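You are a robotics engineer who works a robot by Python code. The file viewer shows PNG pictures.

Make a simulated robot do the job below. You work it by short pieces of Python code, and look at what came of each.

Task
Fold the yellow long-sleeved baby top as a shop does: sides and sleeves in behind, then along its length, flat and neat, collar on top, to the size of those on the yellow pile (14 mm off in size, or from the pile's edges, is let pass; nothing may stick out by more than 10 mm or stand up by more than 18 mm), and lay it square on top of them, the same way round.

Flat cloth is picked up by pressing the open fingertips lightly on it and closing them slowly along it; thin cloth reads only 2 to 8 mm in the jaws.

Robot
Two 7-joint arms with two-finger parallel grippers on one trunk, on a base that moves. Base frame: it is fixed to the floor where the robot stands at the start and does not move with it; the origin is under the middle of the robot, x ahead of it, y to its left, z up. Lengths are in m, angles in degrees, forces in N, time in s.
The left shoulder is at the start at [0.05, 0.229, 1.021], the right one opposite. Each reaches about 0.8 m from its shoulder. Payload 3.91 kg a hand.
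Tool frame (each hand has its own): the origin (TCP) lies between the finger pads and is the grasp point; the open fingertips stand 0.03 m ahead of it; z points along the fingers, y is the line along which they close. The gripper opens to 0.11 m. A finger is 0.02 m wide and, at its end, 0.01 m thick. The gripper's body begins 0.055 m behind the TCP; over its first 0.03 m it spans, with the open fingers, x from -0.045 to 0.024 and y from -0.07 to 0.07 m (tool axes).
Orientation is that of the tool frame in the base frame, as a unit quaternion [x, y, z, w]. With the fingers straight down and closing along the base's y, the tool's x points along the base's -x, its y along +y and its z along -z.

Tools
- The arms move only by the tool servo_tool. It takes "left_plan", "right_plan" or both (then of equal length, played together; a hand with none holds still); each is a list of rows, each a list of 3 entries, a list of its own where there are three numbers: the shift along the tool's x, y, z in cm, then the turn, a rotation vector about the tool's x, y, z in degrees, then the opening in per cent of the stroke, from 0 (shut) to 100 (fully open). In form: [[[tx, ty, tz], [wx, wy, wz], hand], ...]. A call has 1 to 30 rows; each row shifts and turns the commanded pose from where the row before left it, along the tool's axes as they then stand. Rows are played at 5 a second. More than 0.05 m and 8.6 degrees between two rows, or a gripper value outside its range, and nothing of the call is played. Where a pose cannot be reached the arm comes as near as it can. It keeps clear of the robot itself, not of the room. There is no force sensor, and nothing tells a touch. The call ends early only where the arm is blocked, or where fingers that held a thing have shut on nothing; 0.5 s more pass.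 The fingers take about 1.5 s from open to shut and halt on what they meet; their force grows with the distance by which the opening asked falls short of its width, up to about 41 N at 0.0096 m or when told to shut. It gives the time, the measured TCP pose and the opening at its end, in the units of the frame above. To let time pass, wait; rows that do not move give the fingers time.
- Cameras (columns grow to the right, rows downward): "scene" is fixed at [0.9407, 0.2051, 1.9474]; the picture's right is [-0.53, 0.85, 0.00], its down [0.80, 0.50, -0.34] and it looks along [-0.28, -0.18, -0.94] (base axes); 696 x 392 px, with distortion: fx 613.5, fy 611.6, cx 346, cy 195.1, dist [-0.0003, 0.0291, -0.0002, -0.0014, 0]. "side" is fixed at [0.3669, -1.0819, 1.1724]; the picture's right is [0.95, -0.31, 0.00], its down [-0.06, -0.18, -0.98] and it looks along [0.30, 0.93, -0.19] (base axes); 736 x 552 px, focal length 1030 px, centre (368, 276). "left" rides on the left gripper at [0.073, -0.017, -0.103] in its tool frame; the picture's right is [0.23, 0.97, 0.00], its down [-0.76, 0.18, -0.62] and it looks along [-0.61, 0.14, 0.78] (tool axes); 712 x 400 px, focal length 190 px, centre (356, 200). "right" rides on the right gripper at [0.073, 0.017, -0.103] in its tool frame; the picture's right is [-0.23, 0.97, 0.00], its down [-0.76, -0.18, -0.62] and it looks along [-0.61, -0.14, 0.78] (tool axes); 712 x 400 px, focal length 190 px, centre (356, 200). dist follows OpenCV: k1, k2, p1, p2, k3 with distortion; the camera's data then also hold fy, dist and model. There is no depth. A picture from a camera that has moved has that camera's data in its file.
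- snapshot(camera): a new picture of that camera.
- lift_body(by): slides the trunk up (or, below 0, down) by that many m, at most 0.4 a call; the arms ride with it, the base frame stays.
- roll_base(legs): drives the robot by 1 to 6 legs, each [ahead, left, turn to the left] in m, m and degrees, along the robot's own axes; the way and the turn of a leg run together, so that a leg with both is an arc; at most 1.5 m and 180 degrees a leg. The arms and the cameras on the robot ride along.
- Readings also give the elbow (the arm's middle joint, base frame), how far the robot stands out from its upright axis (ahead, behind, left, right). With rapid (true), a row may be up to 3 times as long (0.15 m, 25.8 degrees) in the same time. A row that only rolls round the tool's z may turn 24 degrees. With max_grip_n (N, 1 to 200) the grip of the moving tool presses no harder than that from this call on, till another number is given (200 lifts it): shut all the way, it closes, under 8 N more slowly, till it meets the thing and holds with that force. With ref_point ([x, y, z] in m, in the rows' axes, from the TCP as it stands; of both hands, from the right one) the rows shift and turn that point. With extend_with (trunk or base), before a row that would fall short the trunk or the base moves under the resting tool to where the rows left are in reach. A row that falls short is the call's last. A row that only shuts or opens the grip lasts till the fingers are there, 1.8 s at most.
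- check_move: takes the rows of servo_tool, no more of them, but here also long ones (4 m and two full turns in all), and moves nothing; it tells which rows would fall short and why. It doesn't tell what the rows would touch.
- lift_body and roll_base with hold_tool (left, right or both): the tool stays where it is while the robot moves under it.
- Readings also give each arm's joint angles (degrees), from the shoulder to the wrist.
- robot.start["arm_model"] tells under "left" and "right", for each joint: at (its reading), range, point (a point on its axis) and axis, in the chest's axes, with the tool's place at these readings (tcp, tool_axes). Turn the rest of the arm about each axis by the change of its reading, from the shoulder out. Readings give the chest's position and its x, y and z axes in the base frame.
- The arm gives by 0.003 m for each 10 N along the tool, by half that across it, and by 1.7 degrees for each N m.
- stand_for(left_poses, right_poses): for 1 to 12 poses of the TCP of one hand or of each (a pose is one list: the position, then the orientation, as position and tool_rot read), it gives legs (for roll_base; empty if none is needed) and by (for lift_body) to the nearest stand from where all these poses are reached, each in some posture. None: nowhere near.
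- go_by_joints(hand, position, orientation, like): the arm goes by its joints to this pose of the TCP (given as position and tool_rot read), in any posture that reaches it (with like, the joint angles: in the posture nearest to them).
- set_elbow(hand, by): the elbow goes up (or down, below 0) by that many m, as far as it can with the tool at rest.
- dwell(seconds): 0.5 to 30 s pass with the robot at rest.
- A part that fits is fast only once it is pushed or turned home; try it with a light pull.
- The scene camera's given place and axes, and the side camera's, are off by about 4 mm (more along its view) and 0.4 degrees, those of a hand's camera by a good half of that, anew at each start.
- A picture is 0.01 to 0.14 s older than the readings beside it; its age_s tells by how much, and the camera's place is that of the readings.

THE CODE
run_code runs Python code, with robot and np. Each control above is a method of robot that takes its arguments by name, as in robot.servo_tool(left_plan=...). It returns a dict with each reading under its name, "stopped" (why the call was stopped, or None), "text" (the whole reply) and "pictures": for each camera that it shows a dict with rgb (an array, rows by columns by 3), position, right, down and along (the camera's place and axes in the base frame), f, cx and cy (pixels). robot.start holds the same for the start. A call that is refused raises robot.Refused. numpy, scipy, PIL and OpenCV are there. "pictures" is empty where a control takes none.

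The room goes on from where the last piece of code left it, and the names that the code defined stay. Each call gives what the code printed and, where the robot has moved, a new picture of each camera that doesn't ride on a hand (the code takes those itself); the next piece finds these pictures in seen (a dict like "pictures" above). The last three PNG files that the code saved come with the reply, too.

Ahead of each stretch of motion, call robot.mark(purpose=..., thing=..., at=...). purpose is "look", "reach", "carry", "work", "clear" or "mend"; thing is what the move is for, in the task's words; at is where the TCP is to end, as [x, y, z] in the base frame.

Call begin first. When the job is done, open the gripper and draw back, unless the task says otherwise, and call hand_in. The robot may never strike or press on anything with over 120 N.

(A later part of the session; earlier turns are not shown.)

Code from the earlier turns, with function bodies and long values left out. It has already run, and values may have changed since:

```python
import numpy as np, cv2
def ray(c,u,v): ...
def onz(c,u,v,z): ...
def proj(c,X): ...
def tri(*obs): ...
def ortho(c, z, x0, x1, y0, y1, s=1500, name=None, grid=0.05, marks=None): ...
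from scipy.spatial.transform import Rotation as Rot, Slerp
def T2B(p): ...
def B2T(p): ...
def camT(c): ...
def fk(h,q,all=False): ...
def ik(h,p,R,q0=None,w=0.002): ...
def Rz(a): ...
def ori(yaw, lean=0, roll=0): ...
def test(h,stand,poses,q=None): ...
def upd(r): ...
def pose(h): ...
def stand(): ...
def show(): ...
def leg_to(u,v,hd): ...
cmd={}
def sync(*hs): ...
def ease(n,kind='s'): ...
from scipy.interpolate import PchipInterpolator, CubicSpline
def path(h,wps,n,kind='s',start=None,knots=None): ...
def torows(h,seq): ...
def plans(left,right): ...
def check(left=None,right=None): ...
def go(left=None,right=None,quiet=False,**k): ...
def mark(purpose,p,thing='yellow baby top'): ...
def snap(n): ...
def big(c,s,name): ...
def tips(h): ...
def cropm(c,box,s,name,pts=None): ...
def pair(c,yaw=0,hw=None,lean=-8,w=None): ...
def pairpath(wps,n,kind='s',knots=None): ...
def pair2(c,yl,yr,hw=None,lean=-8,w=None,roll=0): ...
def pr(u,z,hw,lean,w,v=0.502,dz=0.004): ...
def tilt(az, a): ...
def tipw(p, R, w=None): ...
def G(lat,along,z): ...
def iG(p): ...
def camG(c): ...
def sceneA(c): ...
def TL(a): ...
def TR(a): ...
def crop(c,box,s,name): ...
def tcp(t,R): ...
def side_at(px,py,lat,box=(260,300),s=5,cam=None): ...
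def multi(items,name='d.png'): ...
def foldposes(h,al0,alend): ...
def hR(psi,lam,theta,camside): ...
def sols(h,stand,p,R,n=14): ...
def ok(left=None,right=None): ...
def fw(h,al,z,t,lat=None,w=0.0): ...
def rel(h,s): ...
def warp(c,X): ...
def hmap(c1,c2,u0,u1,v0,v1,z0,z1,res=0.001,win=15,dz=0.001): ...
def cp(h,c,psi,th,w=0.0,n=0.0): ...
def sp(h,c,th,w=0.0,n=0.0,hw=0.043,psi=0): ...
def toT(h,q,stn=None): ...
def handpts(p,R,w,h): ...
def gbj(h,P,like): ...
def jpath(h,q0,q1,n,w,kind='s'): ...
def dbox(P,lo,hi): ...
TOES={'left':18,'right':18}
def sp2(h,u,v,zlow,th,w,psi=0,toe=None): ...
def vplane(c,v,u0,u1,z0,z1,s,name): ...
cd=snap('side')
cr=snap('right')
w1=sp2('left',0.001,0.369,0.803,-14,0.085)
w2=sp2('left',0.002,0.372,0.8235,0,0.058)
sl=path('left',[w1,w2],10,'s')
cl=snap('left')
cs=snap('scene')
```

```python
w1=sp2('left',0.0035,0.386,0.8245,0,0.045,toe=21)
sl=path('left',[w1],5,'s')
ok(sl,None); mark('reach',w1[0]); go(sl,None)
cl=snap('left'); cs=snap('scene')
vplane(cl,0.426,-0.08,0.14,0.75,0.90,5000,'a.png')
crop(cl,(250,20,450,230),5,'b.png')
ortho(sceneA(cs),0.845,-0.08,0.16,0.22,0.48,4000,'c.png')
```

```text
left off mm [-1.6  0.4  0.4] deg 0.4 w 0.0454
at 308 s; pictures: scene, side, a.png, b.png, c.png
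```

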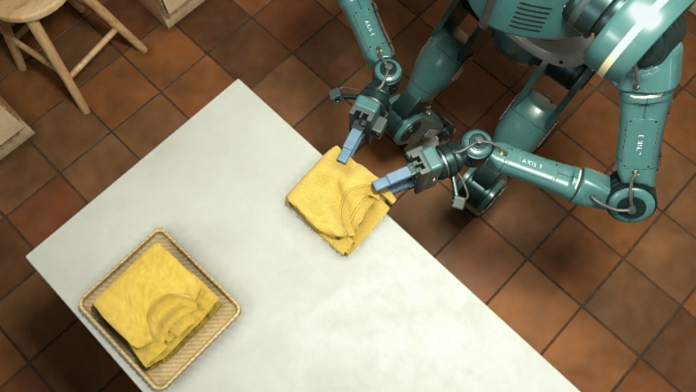

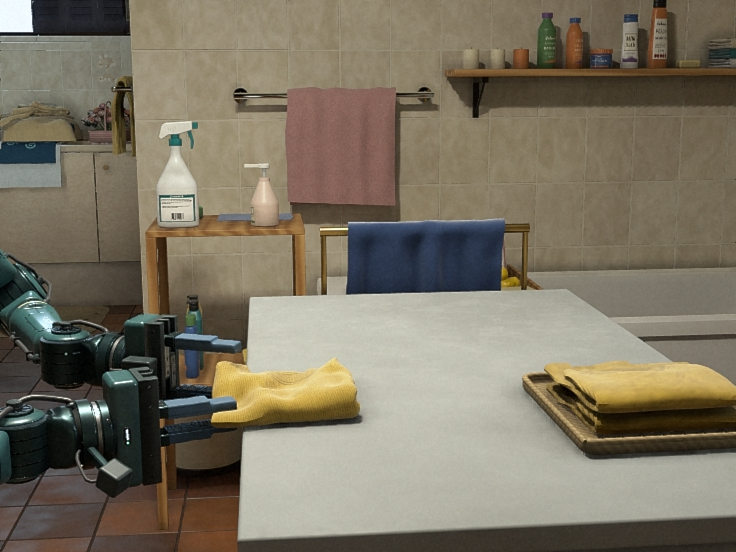

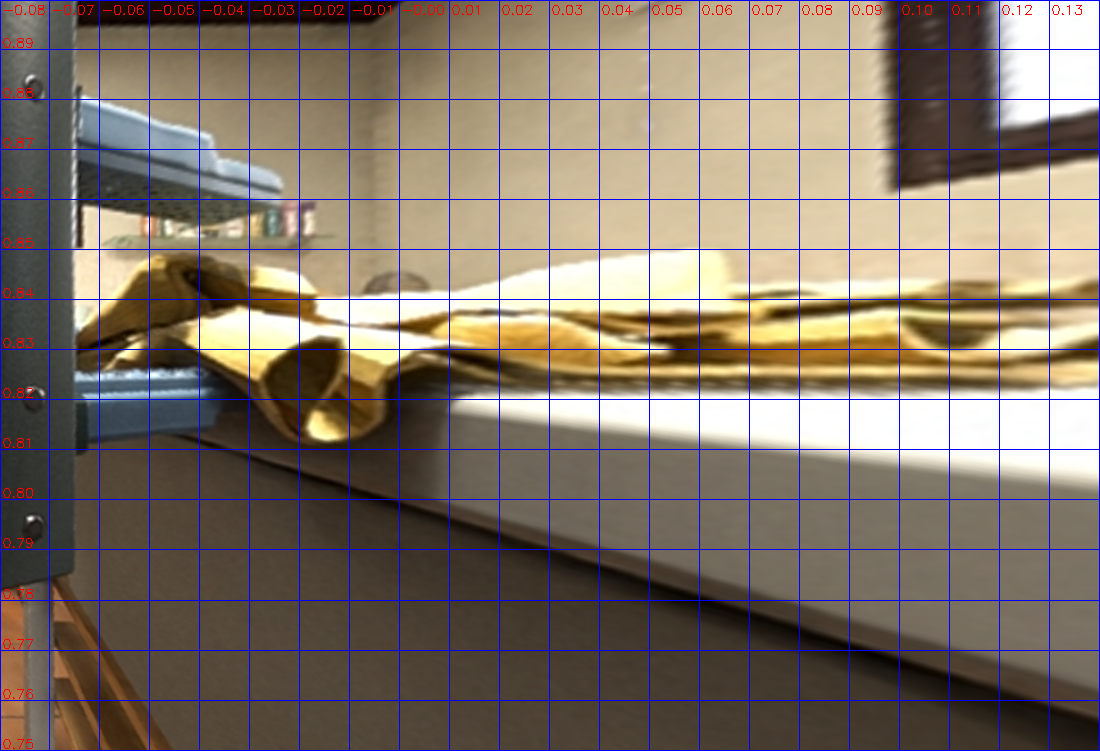

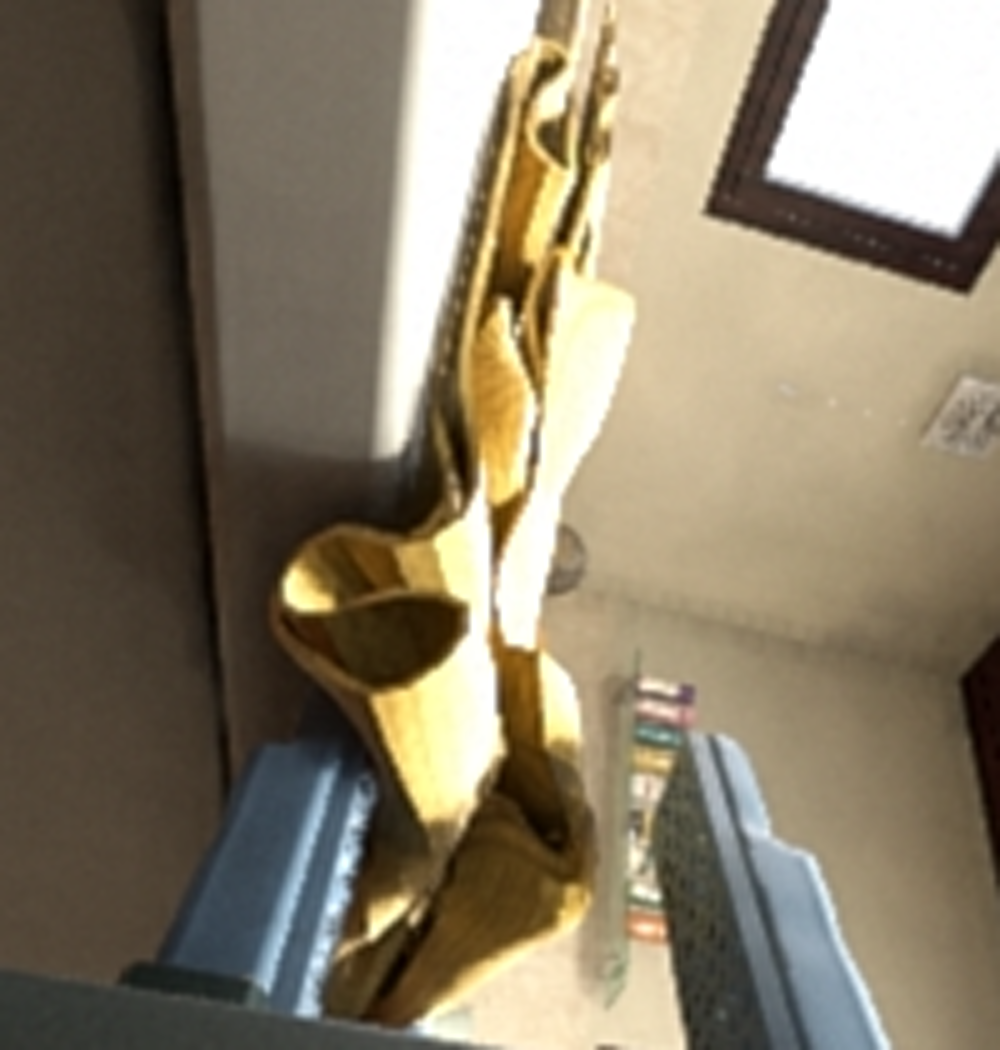

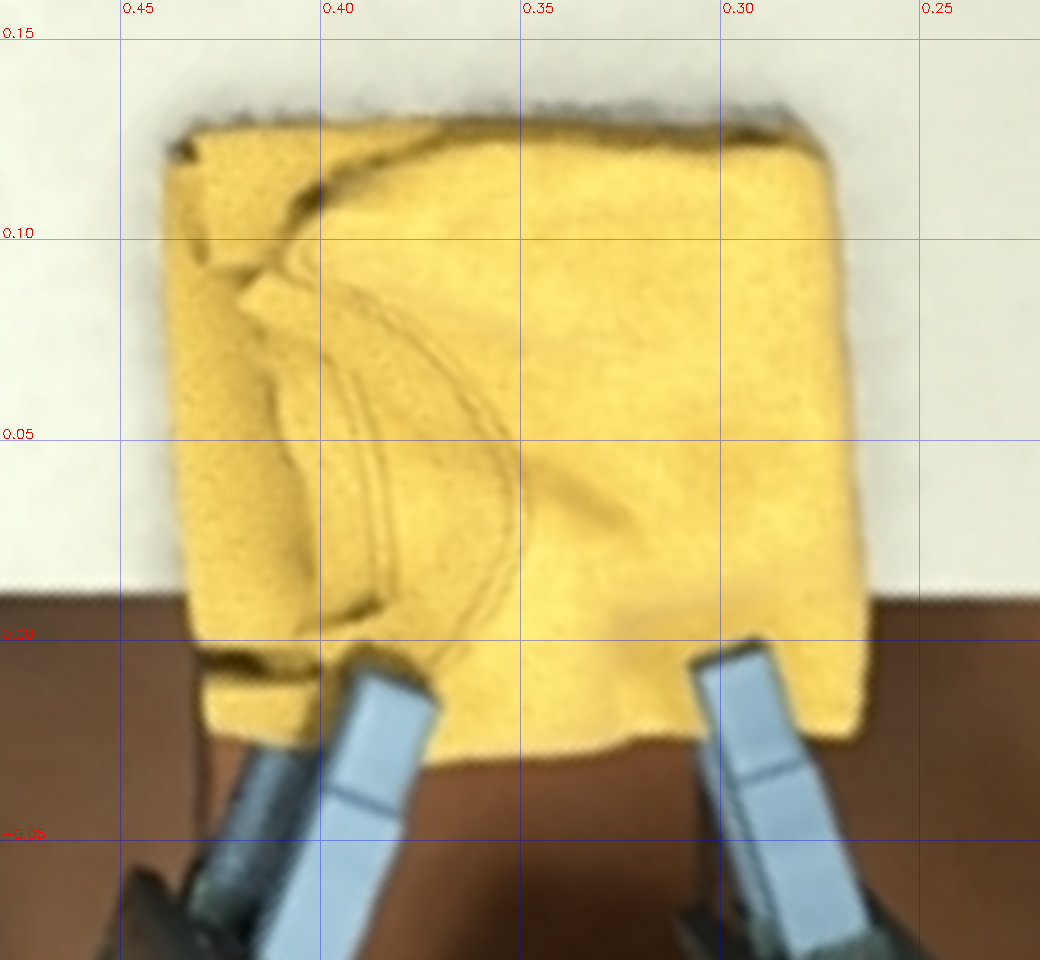

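```python
w1=sp2('left',0.0035,0.386,0.8245,0,0.009,toe=21)
sl=path('left',[w1],6,'l'); sl.append((w1[0],w1[1],0.0))
ok(sl,None); mark('reach',w1[0]); go(sl,None,max_grip_n=15)
show()
cl=snap('left'); cs=snap('scene')
vplane(cl,0.426,-0.08,0.14,0.75,0.90,5000,'a.png')
crop(cl,(250,20,450,230),5,'b.png')
ortho(sceneA(cs),0.845,-0.08,0.16,0.22,0.48,4000,'c.png')
```

```text
left off mm [-1.8 -0.1  1.2] deg 0.3 w 0.0077
t 311.2 stopped None stand [-0.482  0.343 -0.3    1.106]
left [-0.0263  0.3967  0.8302] z [ 0.933 -0.36  -0.005] y [0.005 0.001 1.   ] w 0.0077 [18.6, 35.2, -65.5, 112.7, -60.7, -44.7, 2.9]
right [-0.0332  0.2835  0.8264] z [0.95  0.311 0.003] y [ 0.002  0.004 -1.   ] w 0.0111 [14.8, 32.8, -63.1, 112.4, -63.3, -45.7, 1.4]
at 312 s; pictures: scene, side, a.png, b.png, c.png
```

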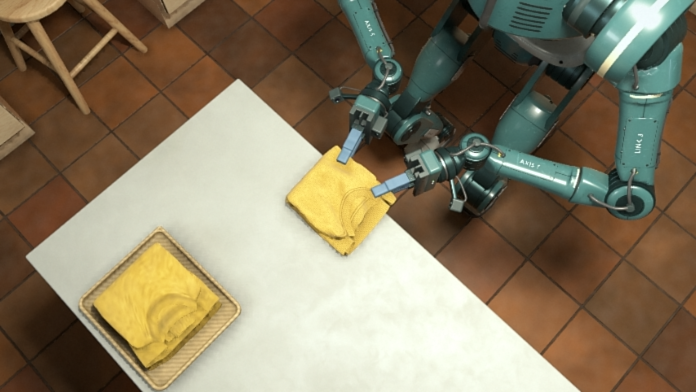

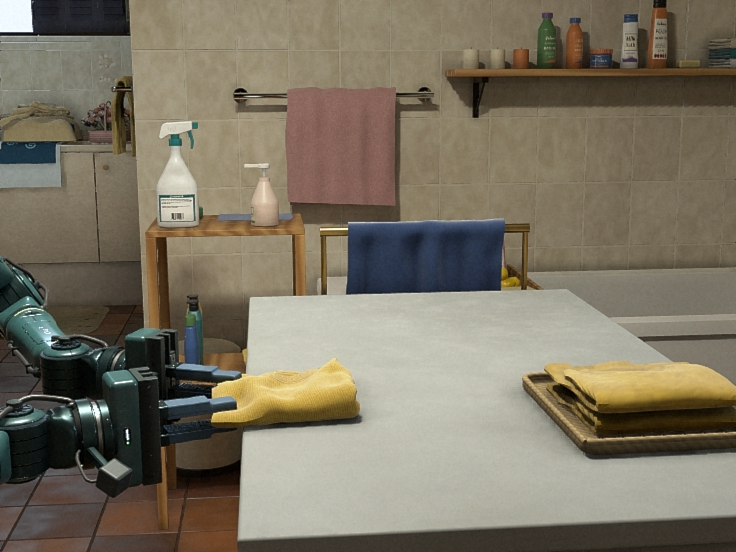

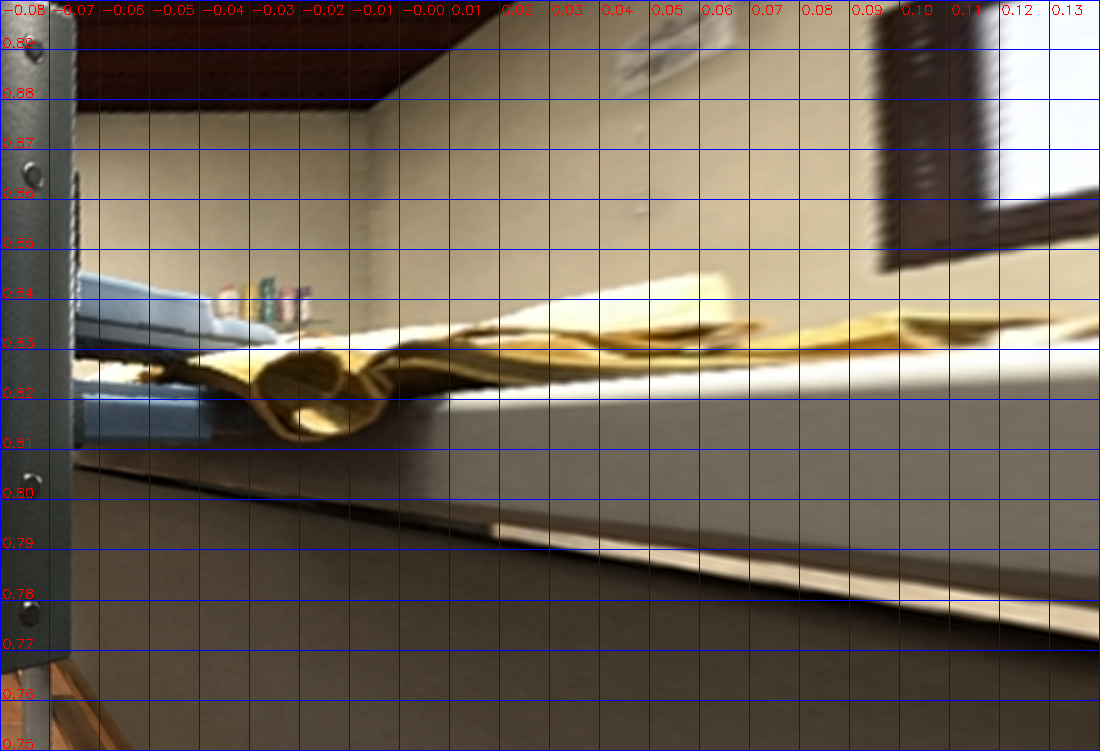

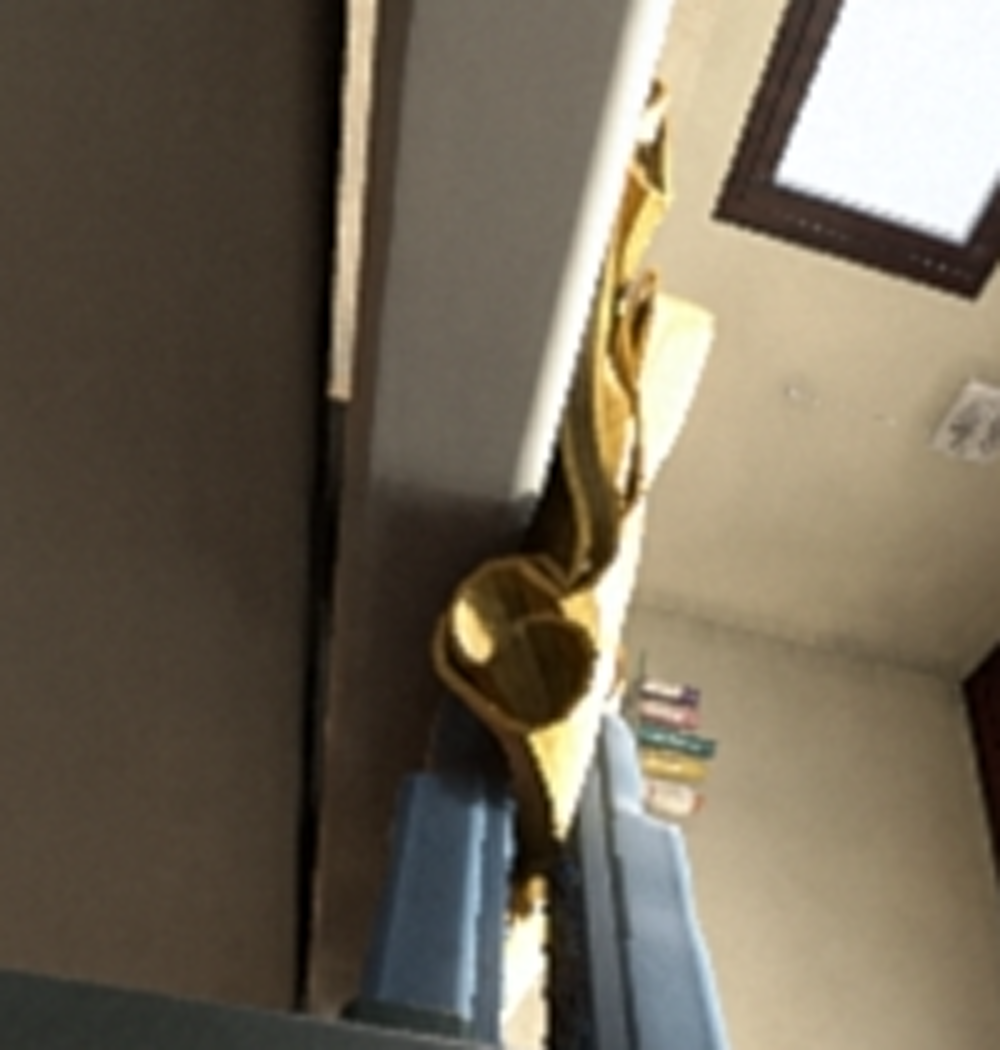

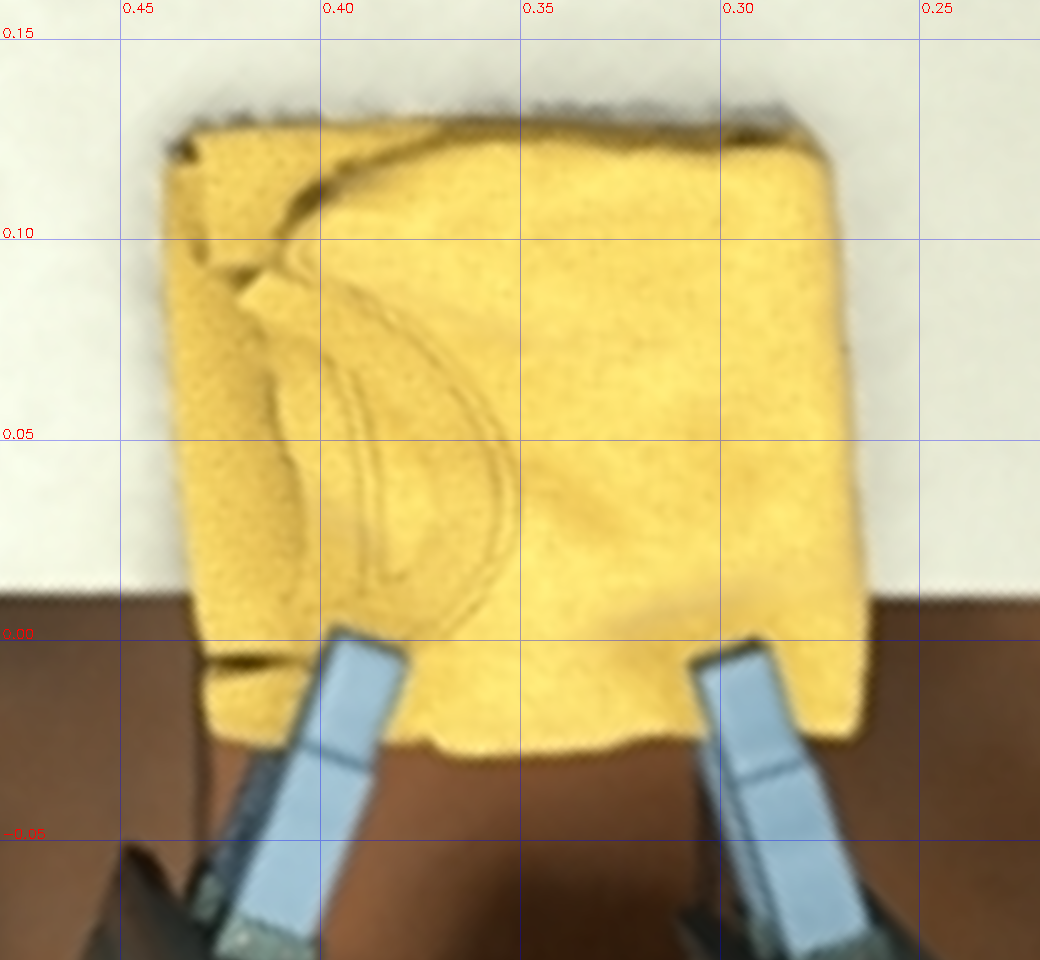

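```python
G0={h:(cmd[h][0].copy(),cmd[h][1].copy()) for h in('left','right')}
c0=np.mean([G0[h][0]+0.03*G0[h][1][:,2] for h in G0],0); print(c0)
def rig(h,c,th,yaw=0,w=0.0,roll=0):
    M=Rz(yaw)@Rot.from_rotvec([0,np.radians(th),0]).as_matrix()@Rot.from_rotvec([np.radians(roll),0,0]).as_matrix()
    return (np.array(c,float)+M@(G0[h][0]-c0),M@G0[h][1],w)
PS=np.r_[c0,0,0]
def pair(wps,n,kind='s',start=None):
    W=np.array([PS if start is None else start]+[list(w) for w in wps],float)
    d=np.maximum(np.linalg.norm(np.diff(W[:,:3],axis=0),axis=1),np.abs(np.diff(W[:,3]))*0.002+1e-5); s=np.r_[0,np.cumsum(d)]/d.sum()
    Q=PchipInterpolator(s,W)(np.clip(ease(n,kind),0,1))
    return [rig('left',q[:3],q[3],q[4]) for q in Q],[rig('right',q[:3],q[3],q[4]) for q in Q],Q[-1]
sl,sr,Qe=pair([(0.001,0.3395,0.85,5,0),(0.012,0.3395,0.885,16,0),(0.03,0.3395,0.92,26,0)],12)
for a,b in zip(sl,sr):
    for h,x in(('left',a),('right',b)):
        hp=handpts(x[0],x[1],0.01,h); m=hp[hp[:,0]>-0.005]
        print(h[0],'%.3f'%(m[:,2].min() if len(m) else 9),end=' ')
    print()
ok(sl,sr)
```

```text
[-2.5000e-04  3.3950e-01  8.2745e-01]
l 0.815 r 0.812 
l 0.821 r 0.818 
l 0.829 r 0.826 
l 0.837 r 0.835 
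l 0.847 r 0.845 
l 0.857 r 0.856 
l 0.867 r 0.866 
l 0.876 r 0.876 
l 0.884 r 0.884 
l 0.892 r 0.892 
l 0.897 r 0.898 
l 0.901 r 0.902
at 313 s; pictures: scene, side
```

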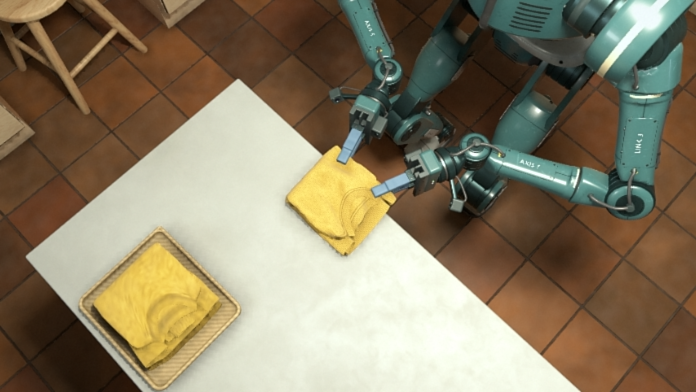

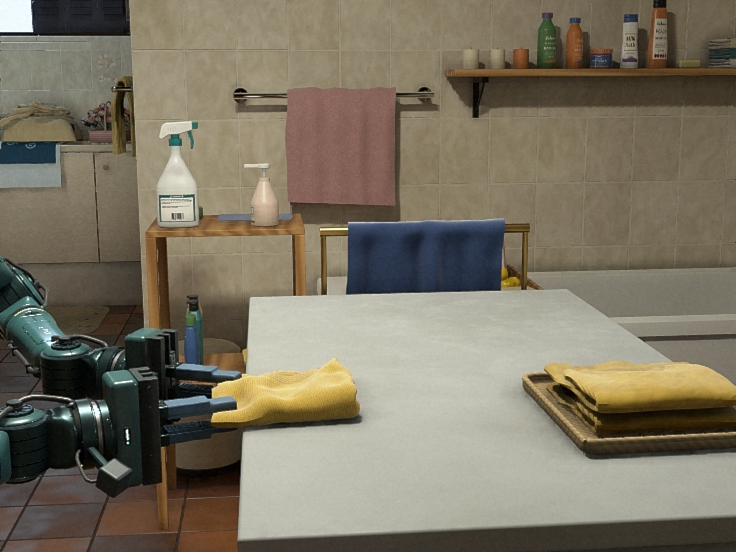

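```python
mark('carry',(0.35,0.246,0.89)); go(sl,sr); PS=Qe
cl=snap('left'); cd=snap('side'); cr=snap('right')
vplane(cl,0.43,-0.04,0.18,0.80,0.96,5000,'a.png')
crop(cd,(200,280,420,450),6,'b.png')
big(cr,2,'c.png')
```

```text
left off mm [-1.3  0.2  0.9] deg 0.1 w 0.0076
right off mm [-0.2 -0.4 -0.5] deg 0.1 w 0.0111
at 316 s; pictures: scene, side, a.png, b.png, c.png
```

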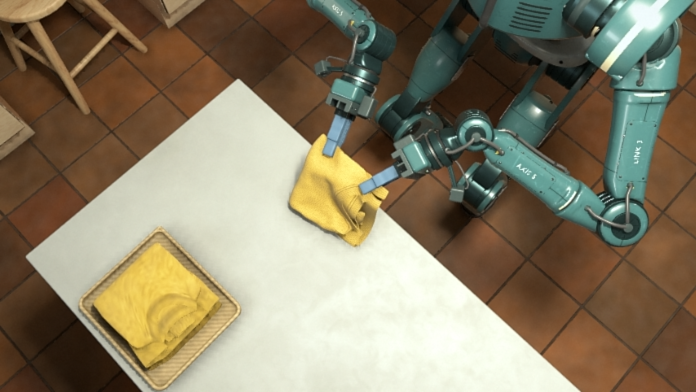

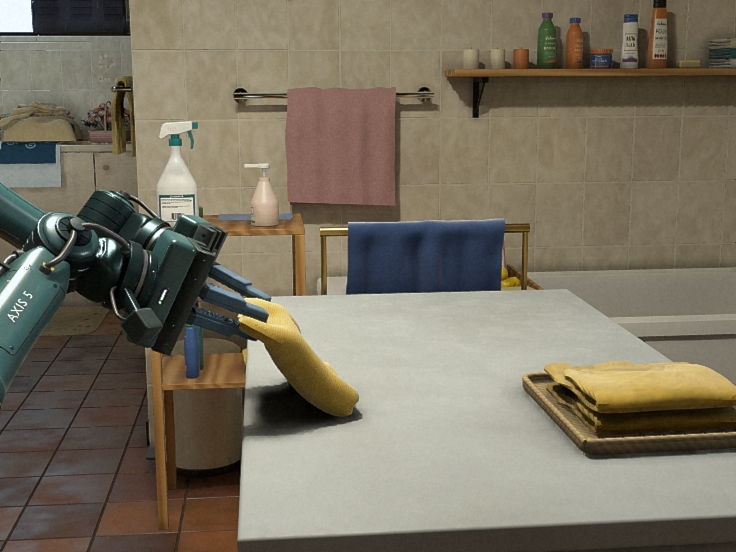

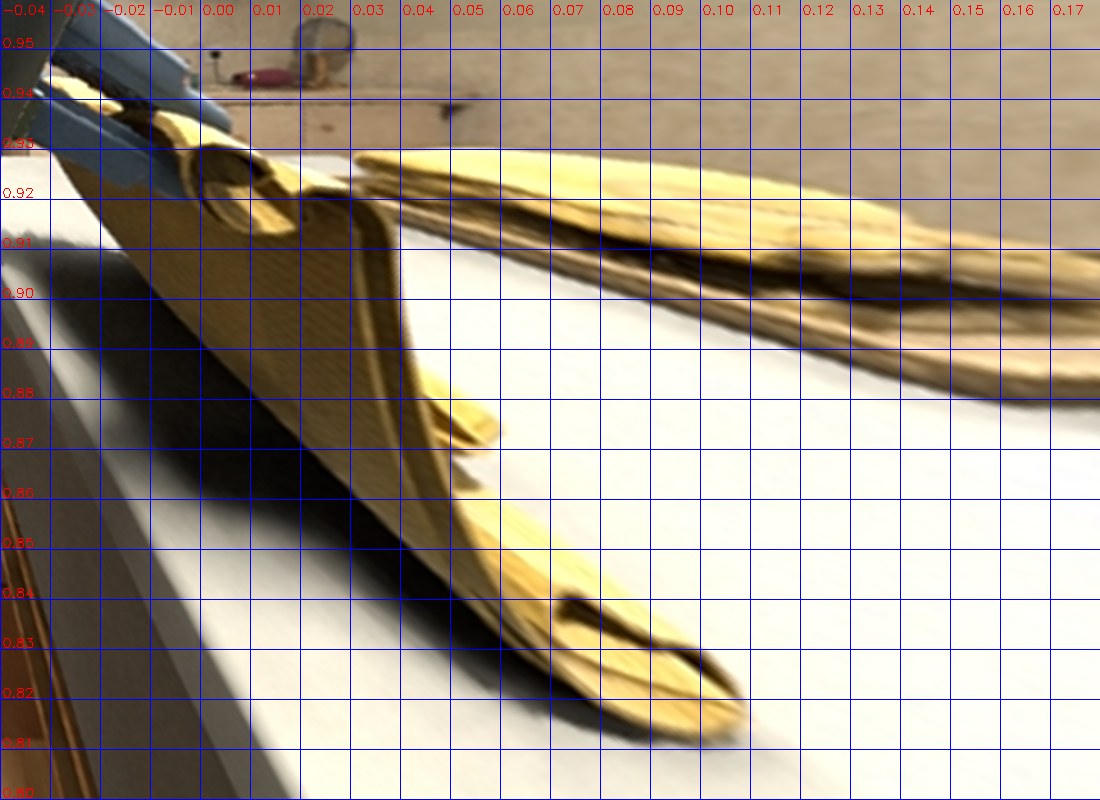

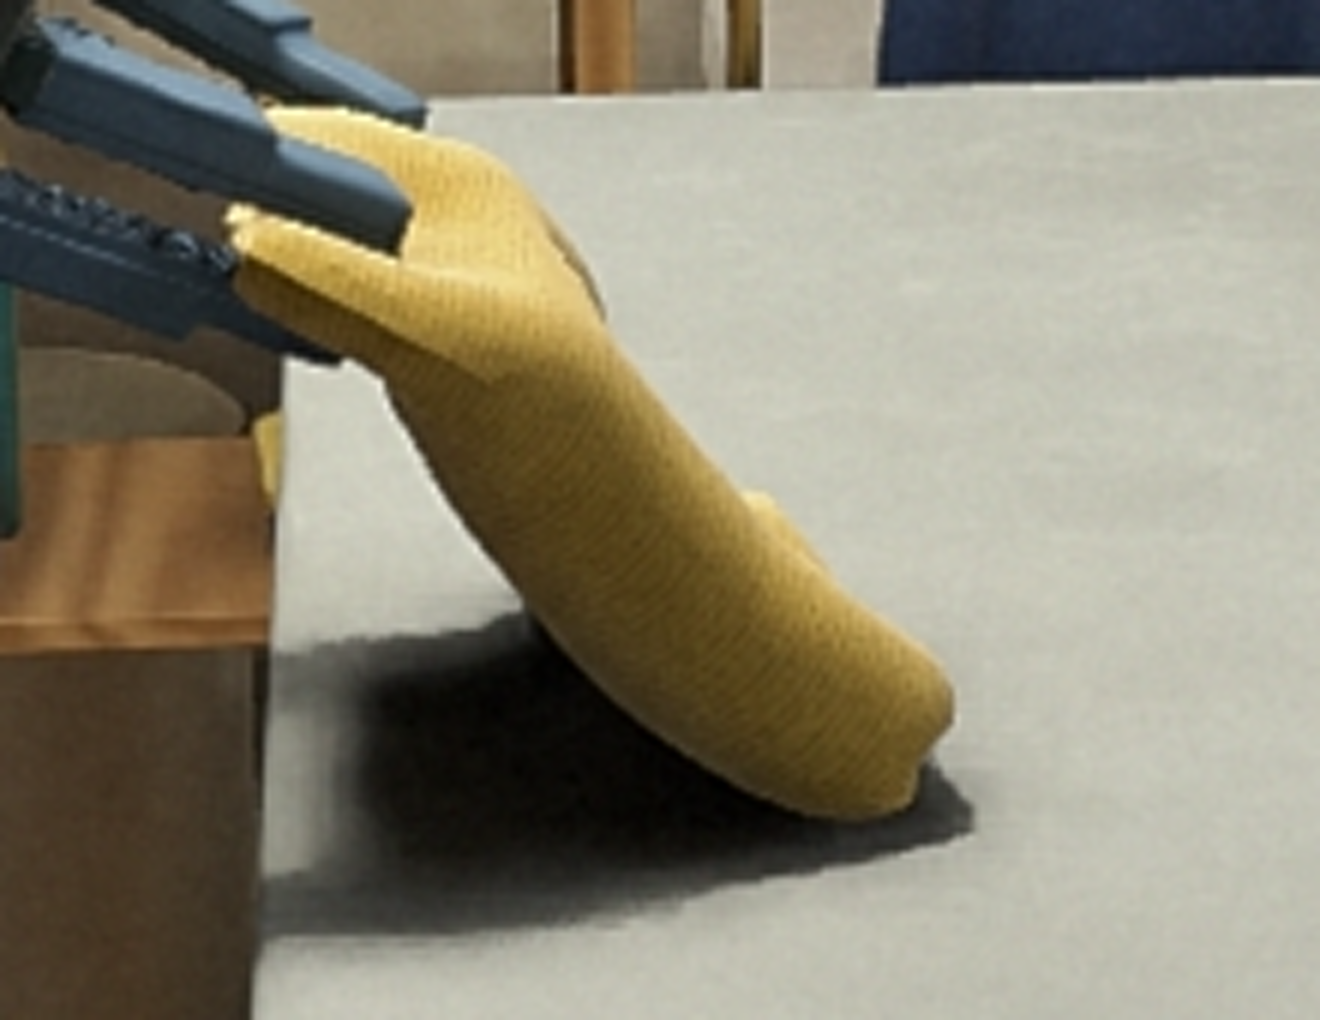

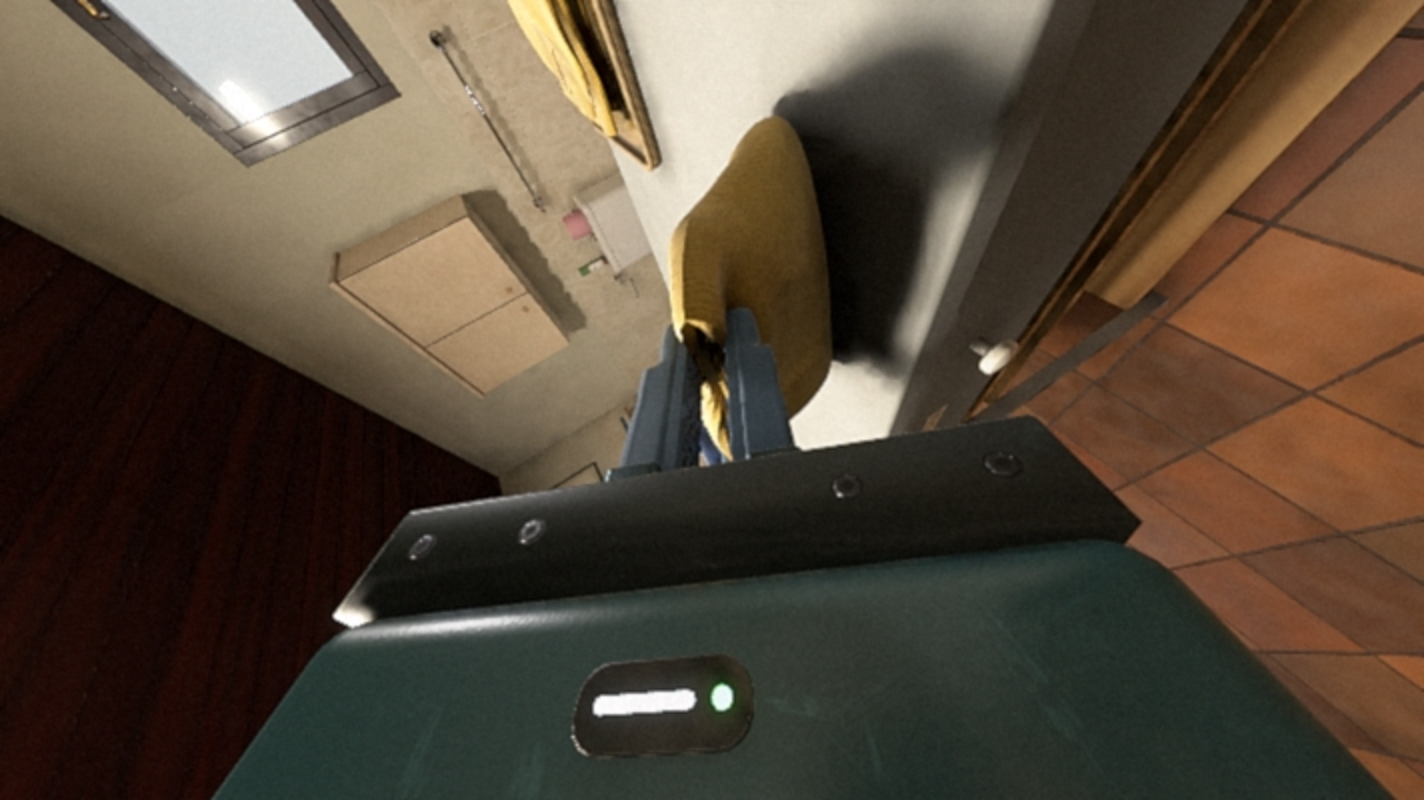

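```python
show(); print(PS)
cs=snap('scene'); cl=snap('left')
crop(cs,(270,110,420,260),7,'a.png')
big(cl,2,'b.png')
ortho(sceneA(cs),0.868,0.29,0.57,0.11,0.41,3400,'c.png',grid=0.02)
```

```text
t 315.5 stopped None stand [-0.482  0.343 -0.3    1.106]
left [0.0076 0.3969 0.9329] z [ 0.839 -0.359 -0.408] y [0.438 0.001 0.899] w 0.0076 [43.4, 36.3, -60.3, 126.3, 7.1, -66.4, -25.5]
right [1.000e-04 2.833e-01 9.323e-01] z [ 0.854  0.31  -0.418] y [-0.439 -0.002 -0.898] w 0.0111 [38.8, 32.3, -56.3, 127.4, 4.2, -71.5, -29.9]
[ 0.03    0.3395  0.92   26.      0.    ]
at 316 s; pictures: a.png, b.png, c.png
```

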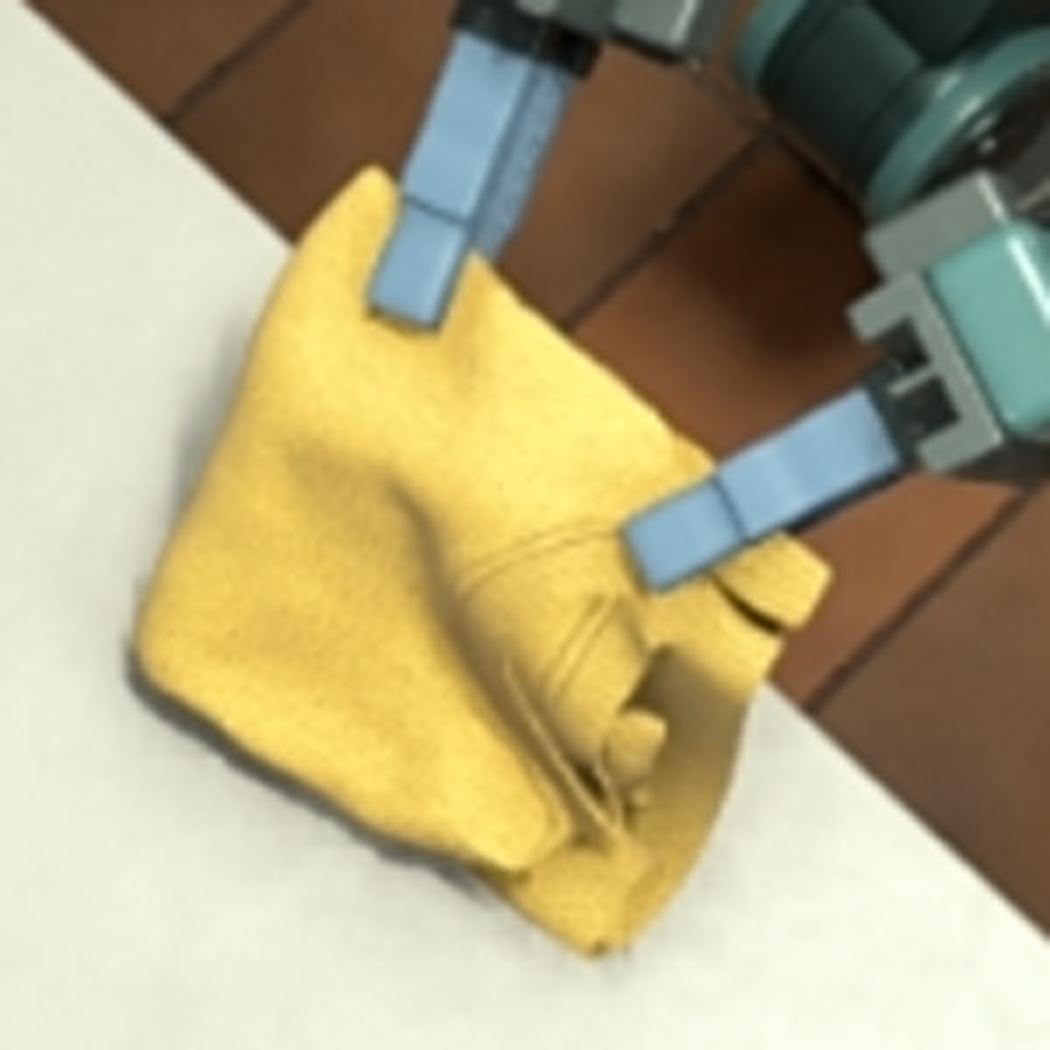

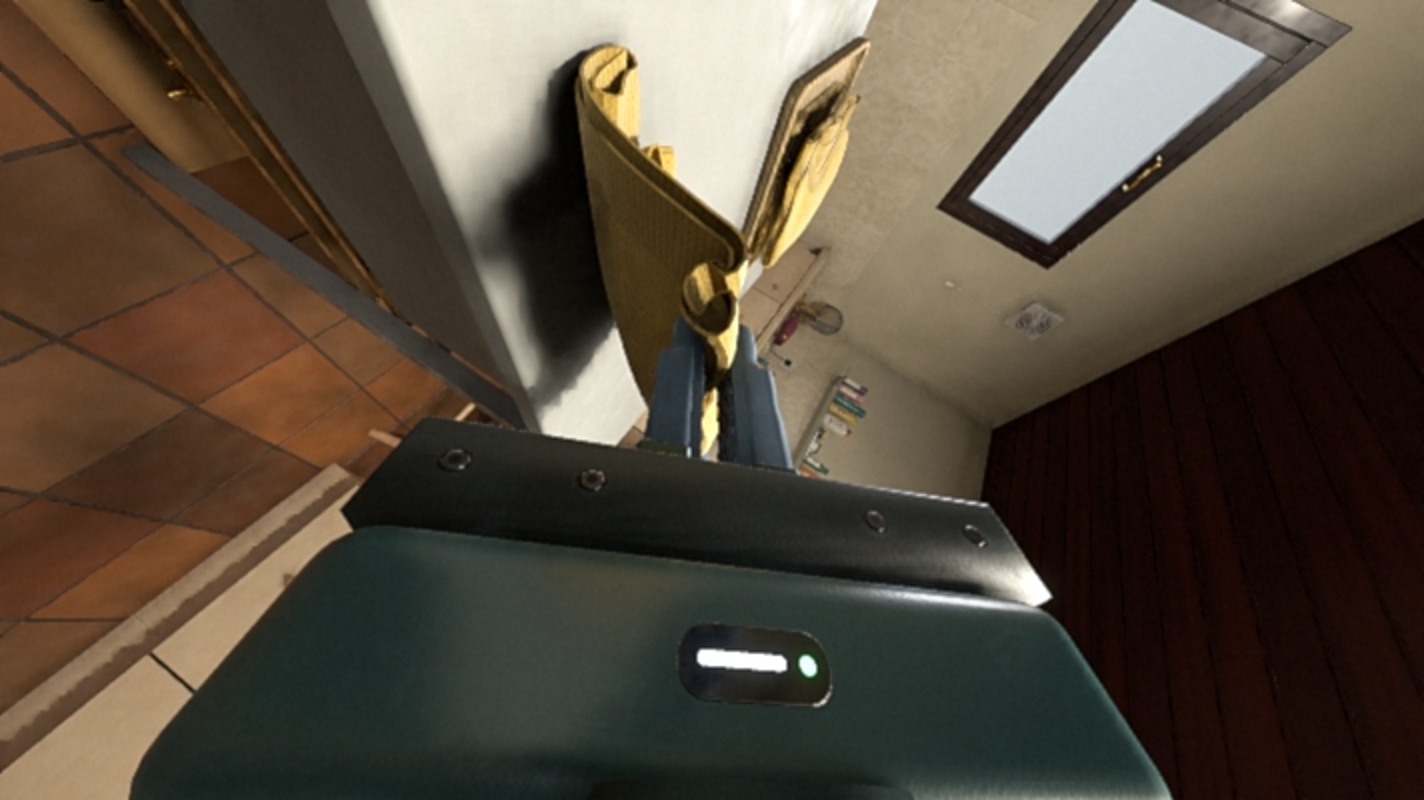

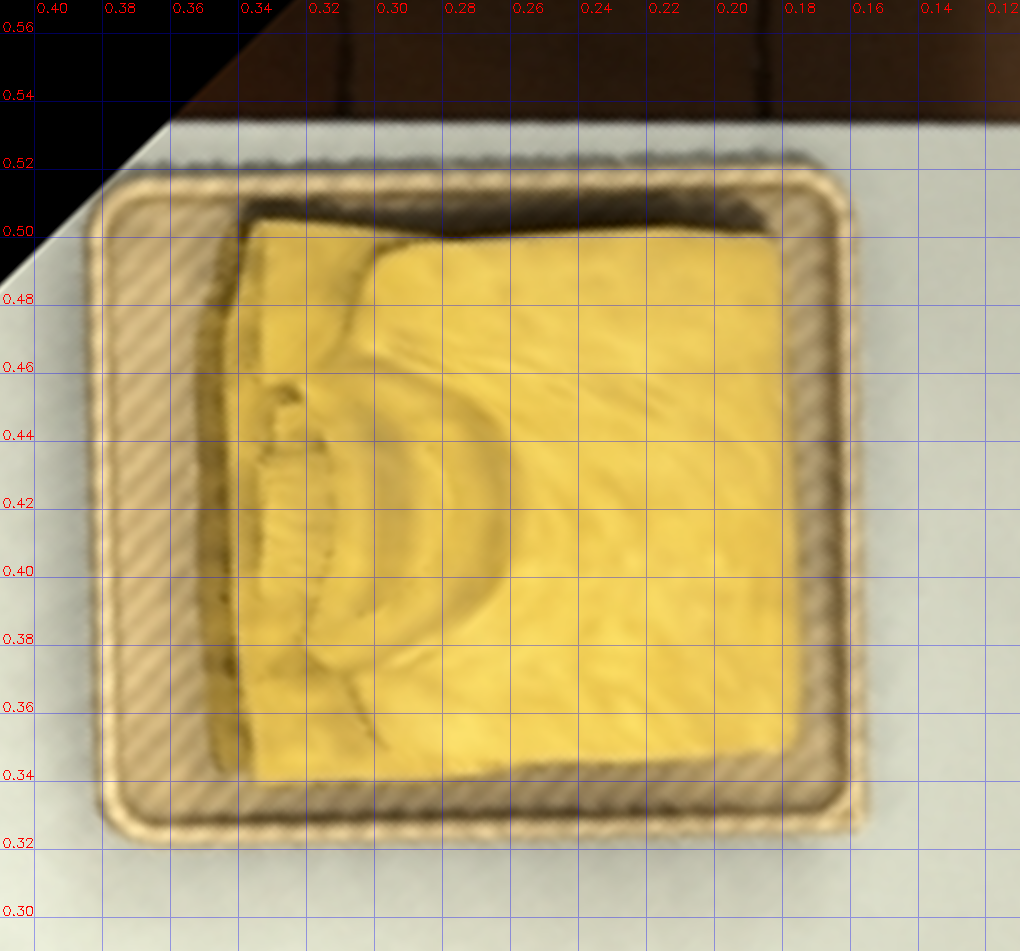

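```python
sl,sr,Qe=pair([(0.045,0.338,0.955,32,0),(0.07,0.335,0.995,36,-0.7),(0.11,0.33,1.025,38,-1.5)],16)
ok(sl,sr); mark('carry',(0.35,0.246,0.89)); go(sl,sr); PS=Qe
cl=snap('left'); cd=snap('side'); cs=snap('scene')
crop(cs,(230,110,420,300),6,'a.png')
crop(cd,(200,180,440,420),5,'b.png')
big(cl,2,'c.png'); show()
```

```text
left off mm [-1.7 -0.5  1. ] deg 0.2 w 0.0076
right off mm [-0.1 -0.1 -0.1] deg 0.2 w 0.0111
t 319.4 stopped None stand [-0.482  0.343 -0.3    1.106]
left [0.0917 0.3872 1.0422] z [ 0.728 -0.377 -0.573] y [ 0.615 -0.013  0.789] w 0.0076 [66.8, 26.8, -52.2, 105.6, 41.4, -75.5, -38.6]
right [0.082  0.2748 1.0436] z [ 0.757  0.288 -0.587] y [-0.616  0.013 -0.788] w 0.0111 [61.8, 23.7, -45.5, 108.7, 34.8, -84.8, -40.2]
at 320 s; pictures: scene, side, a.png, b.png, c.png
```

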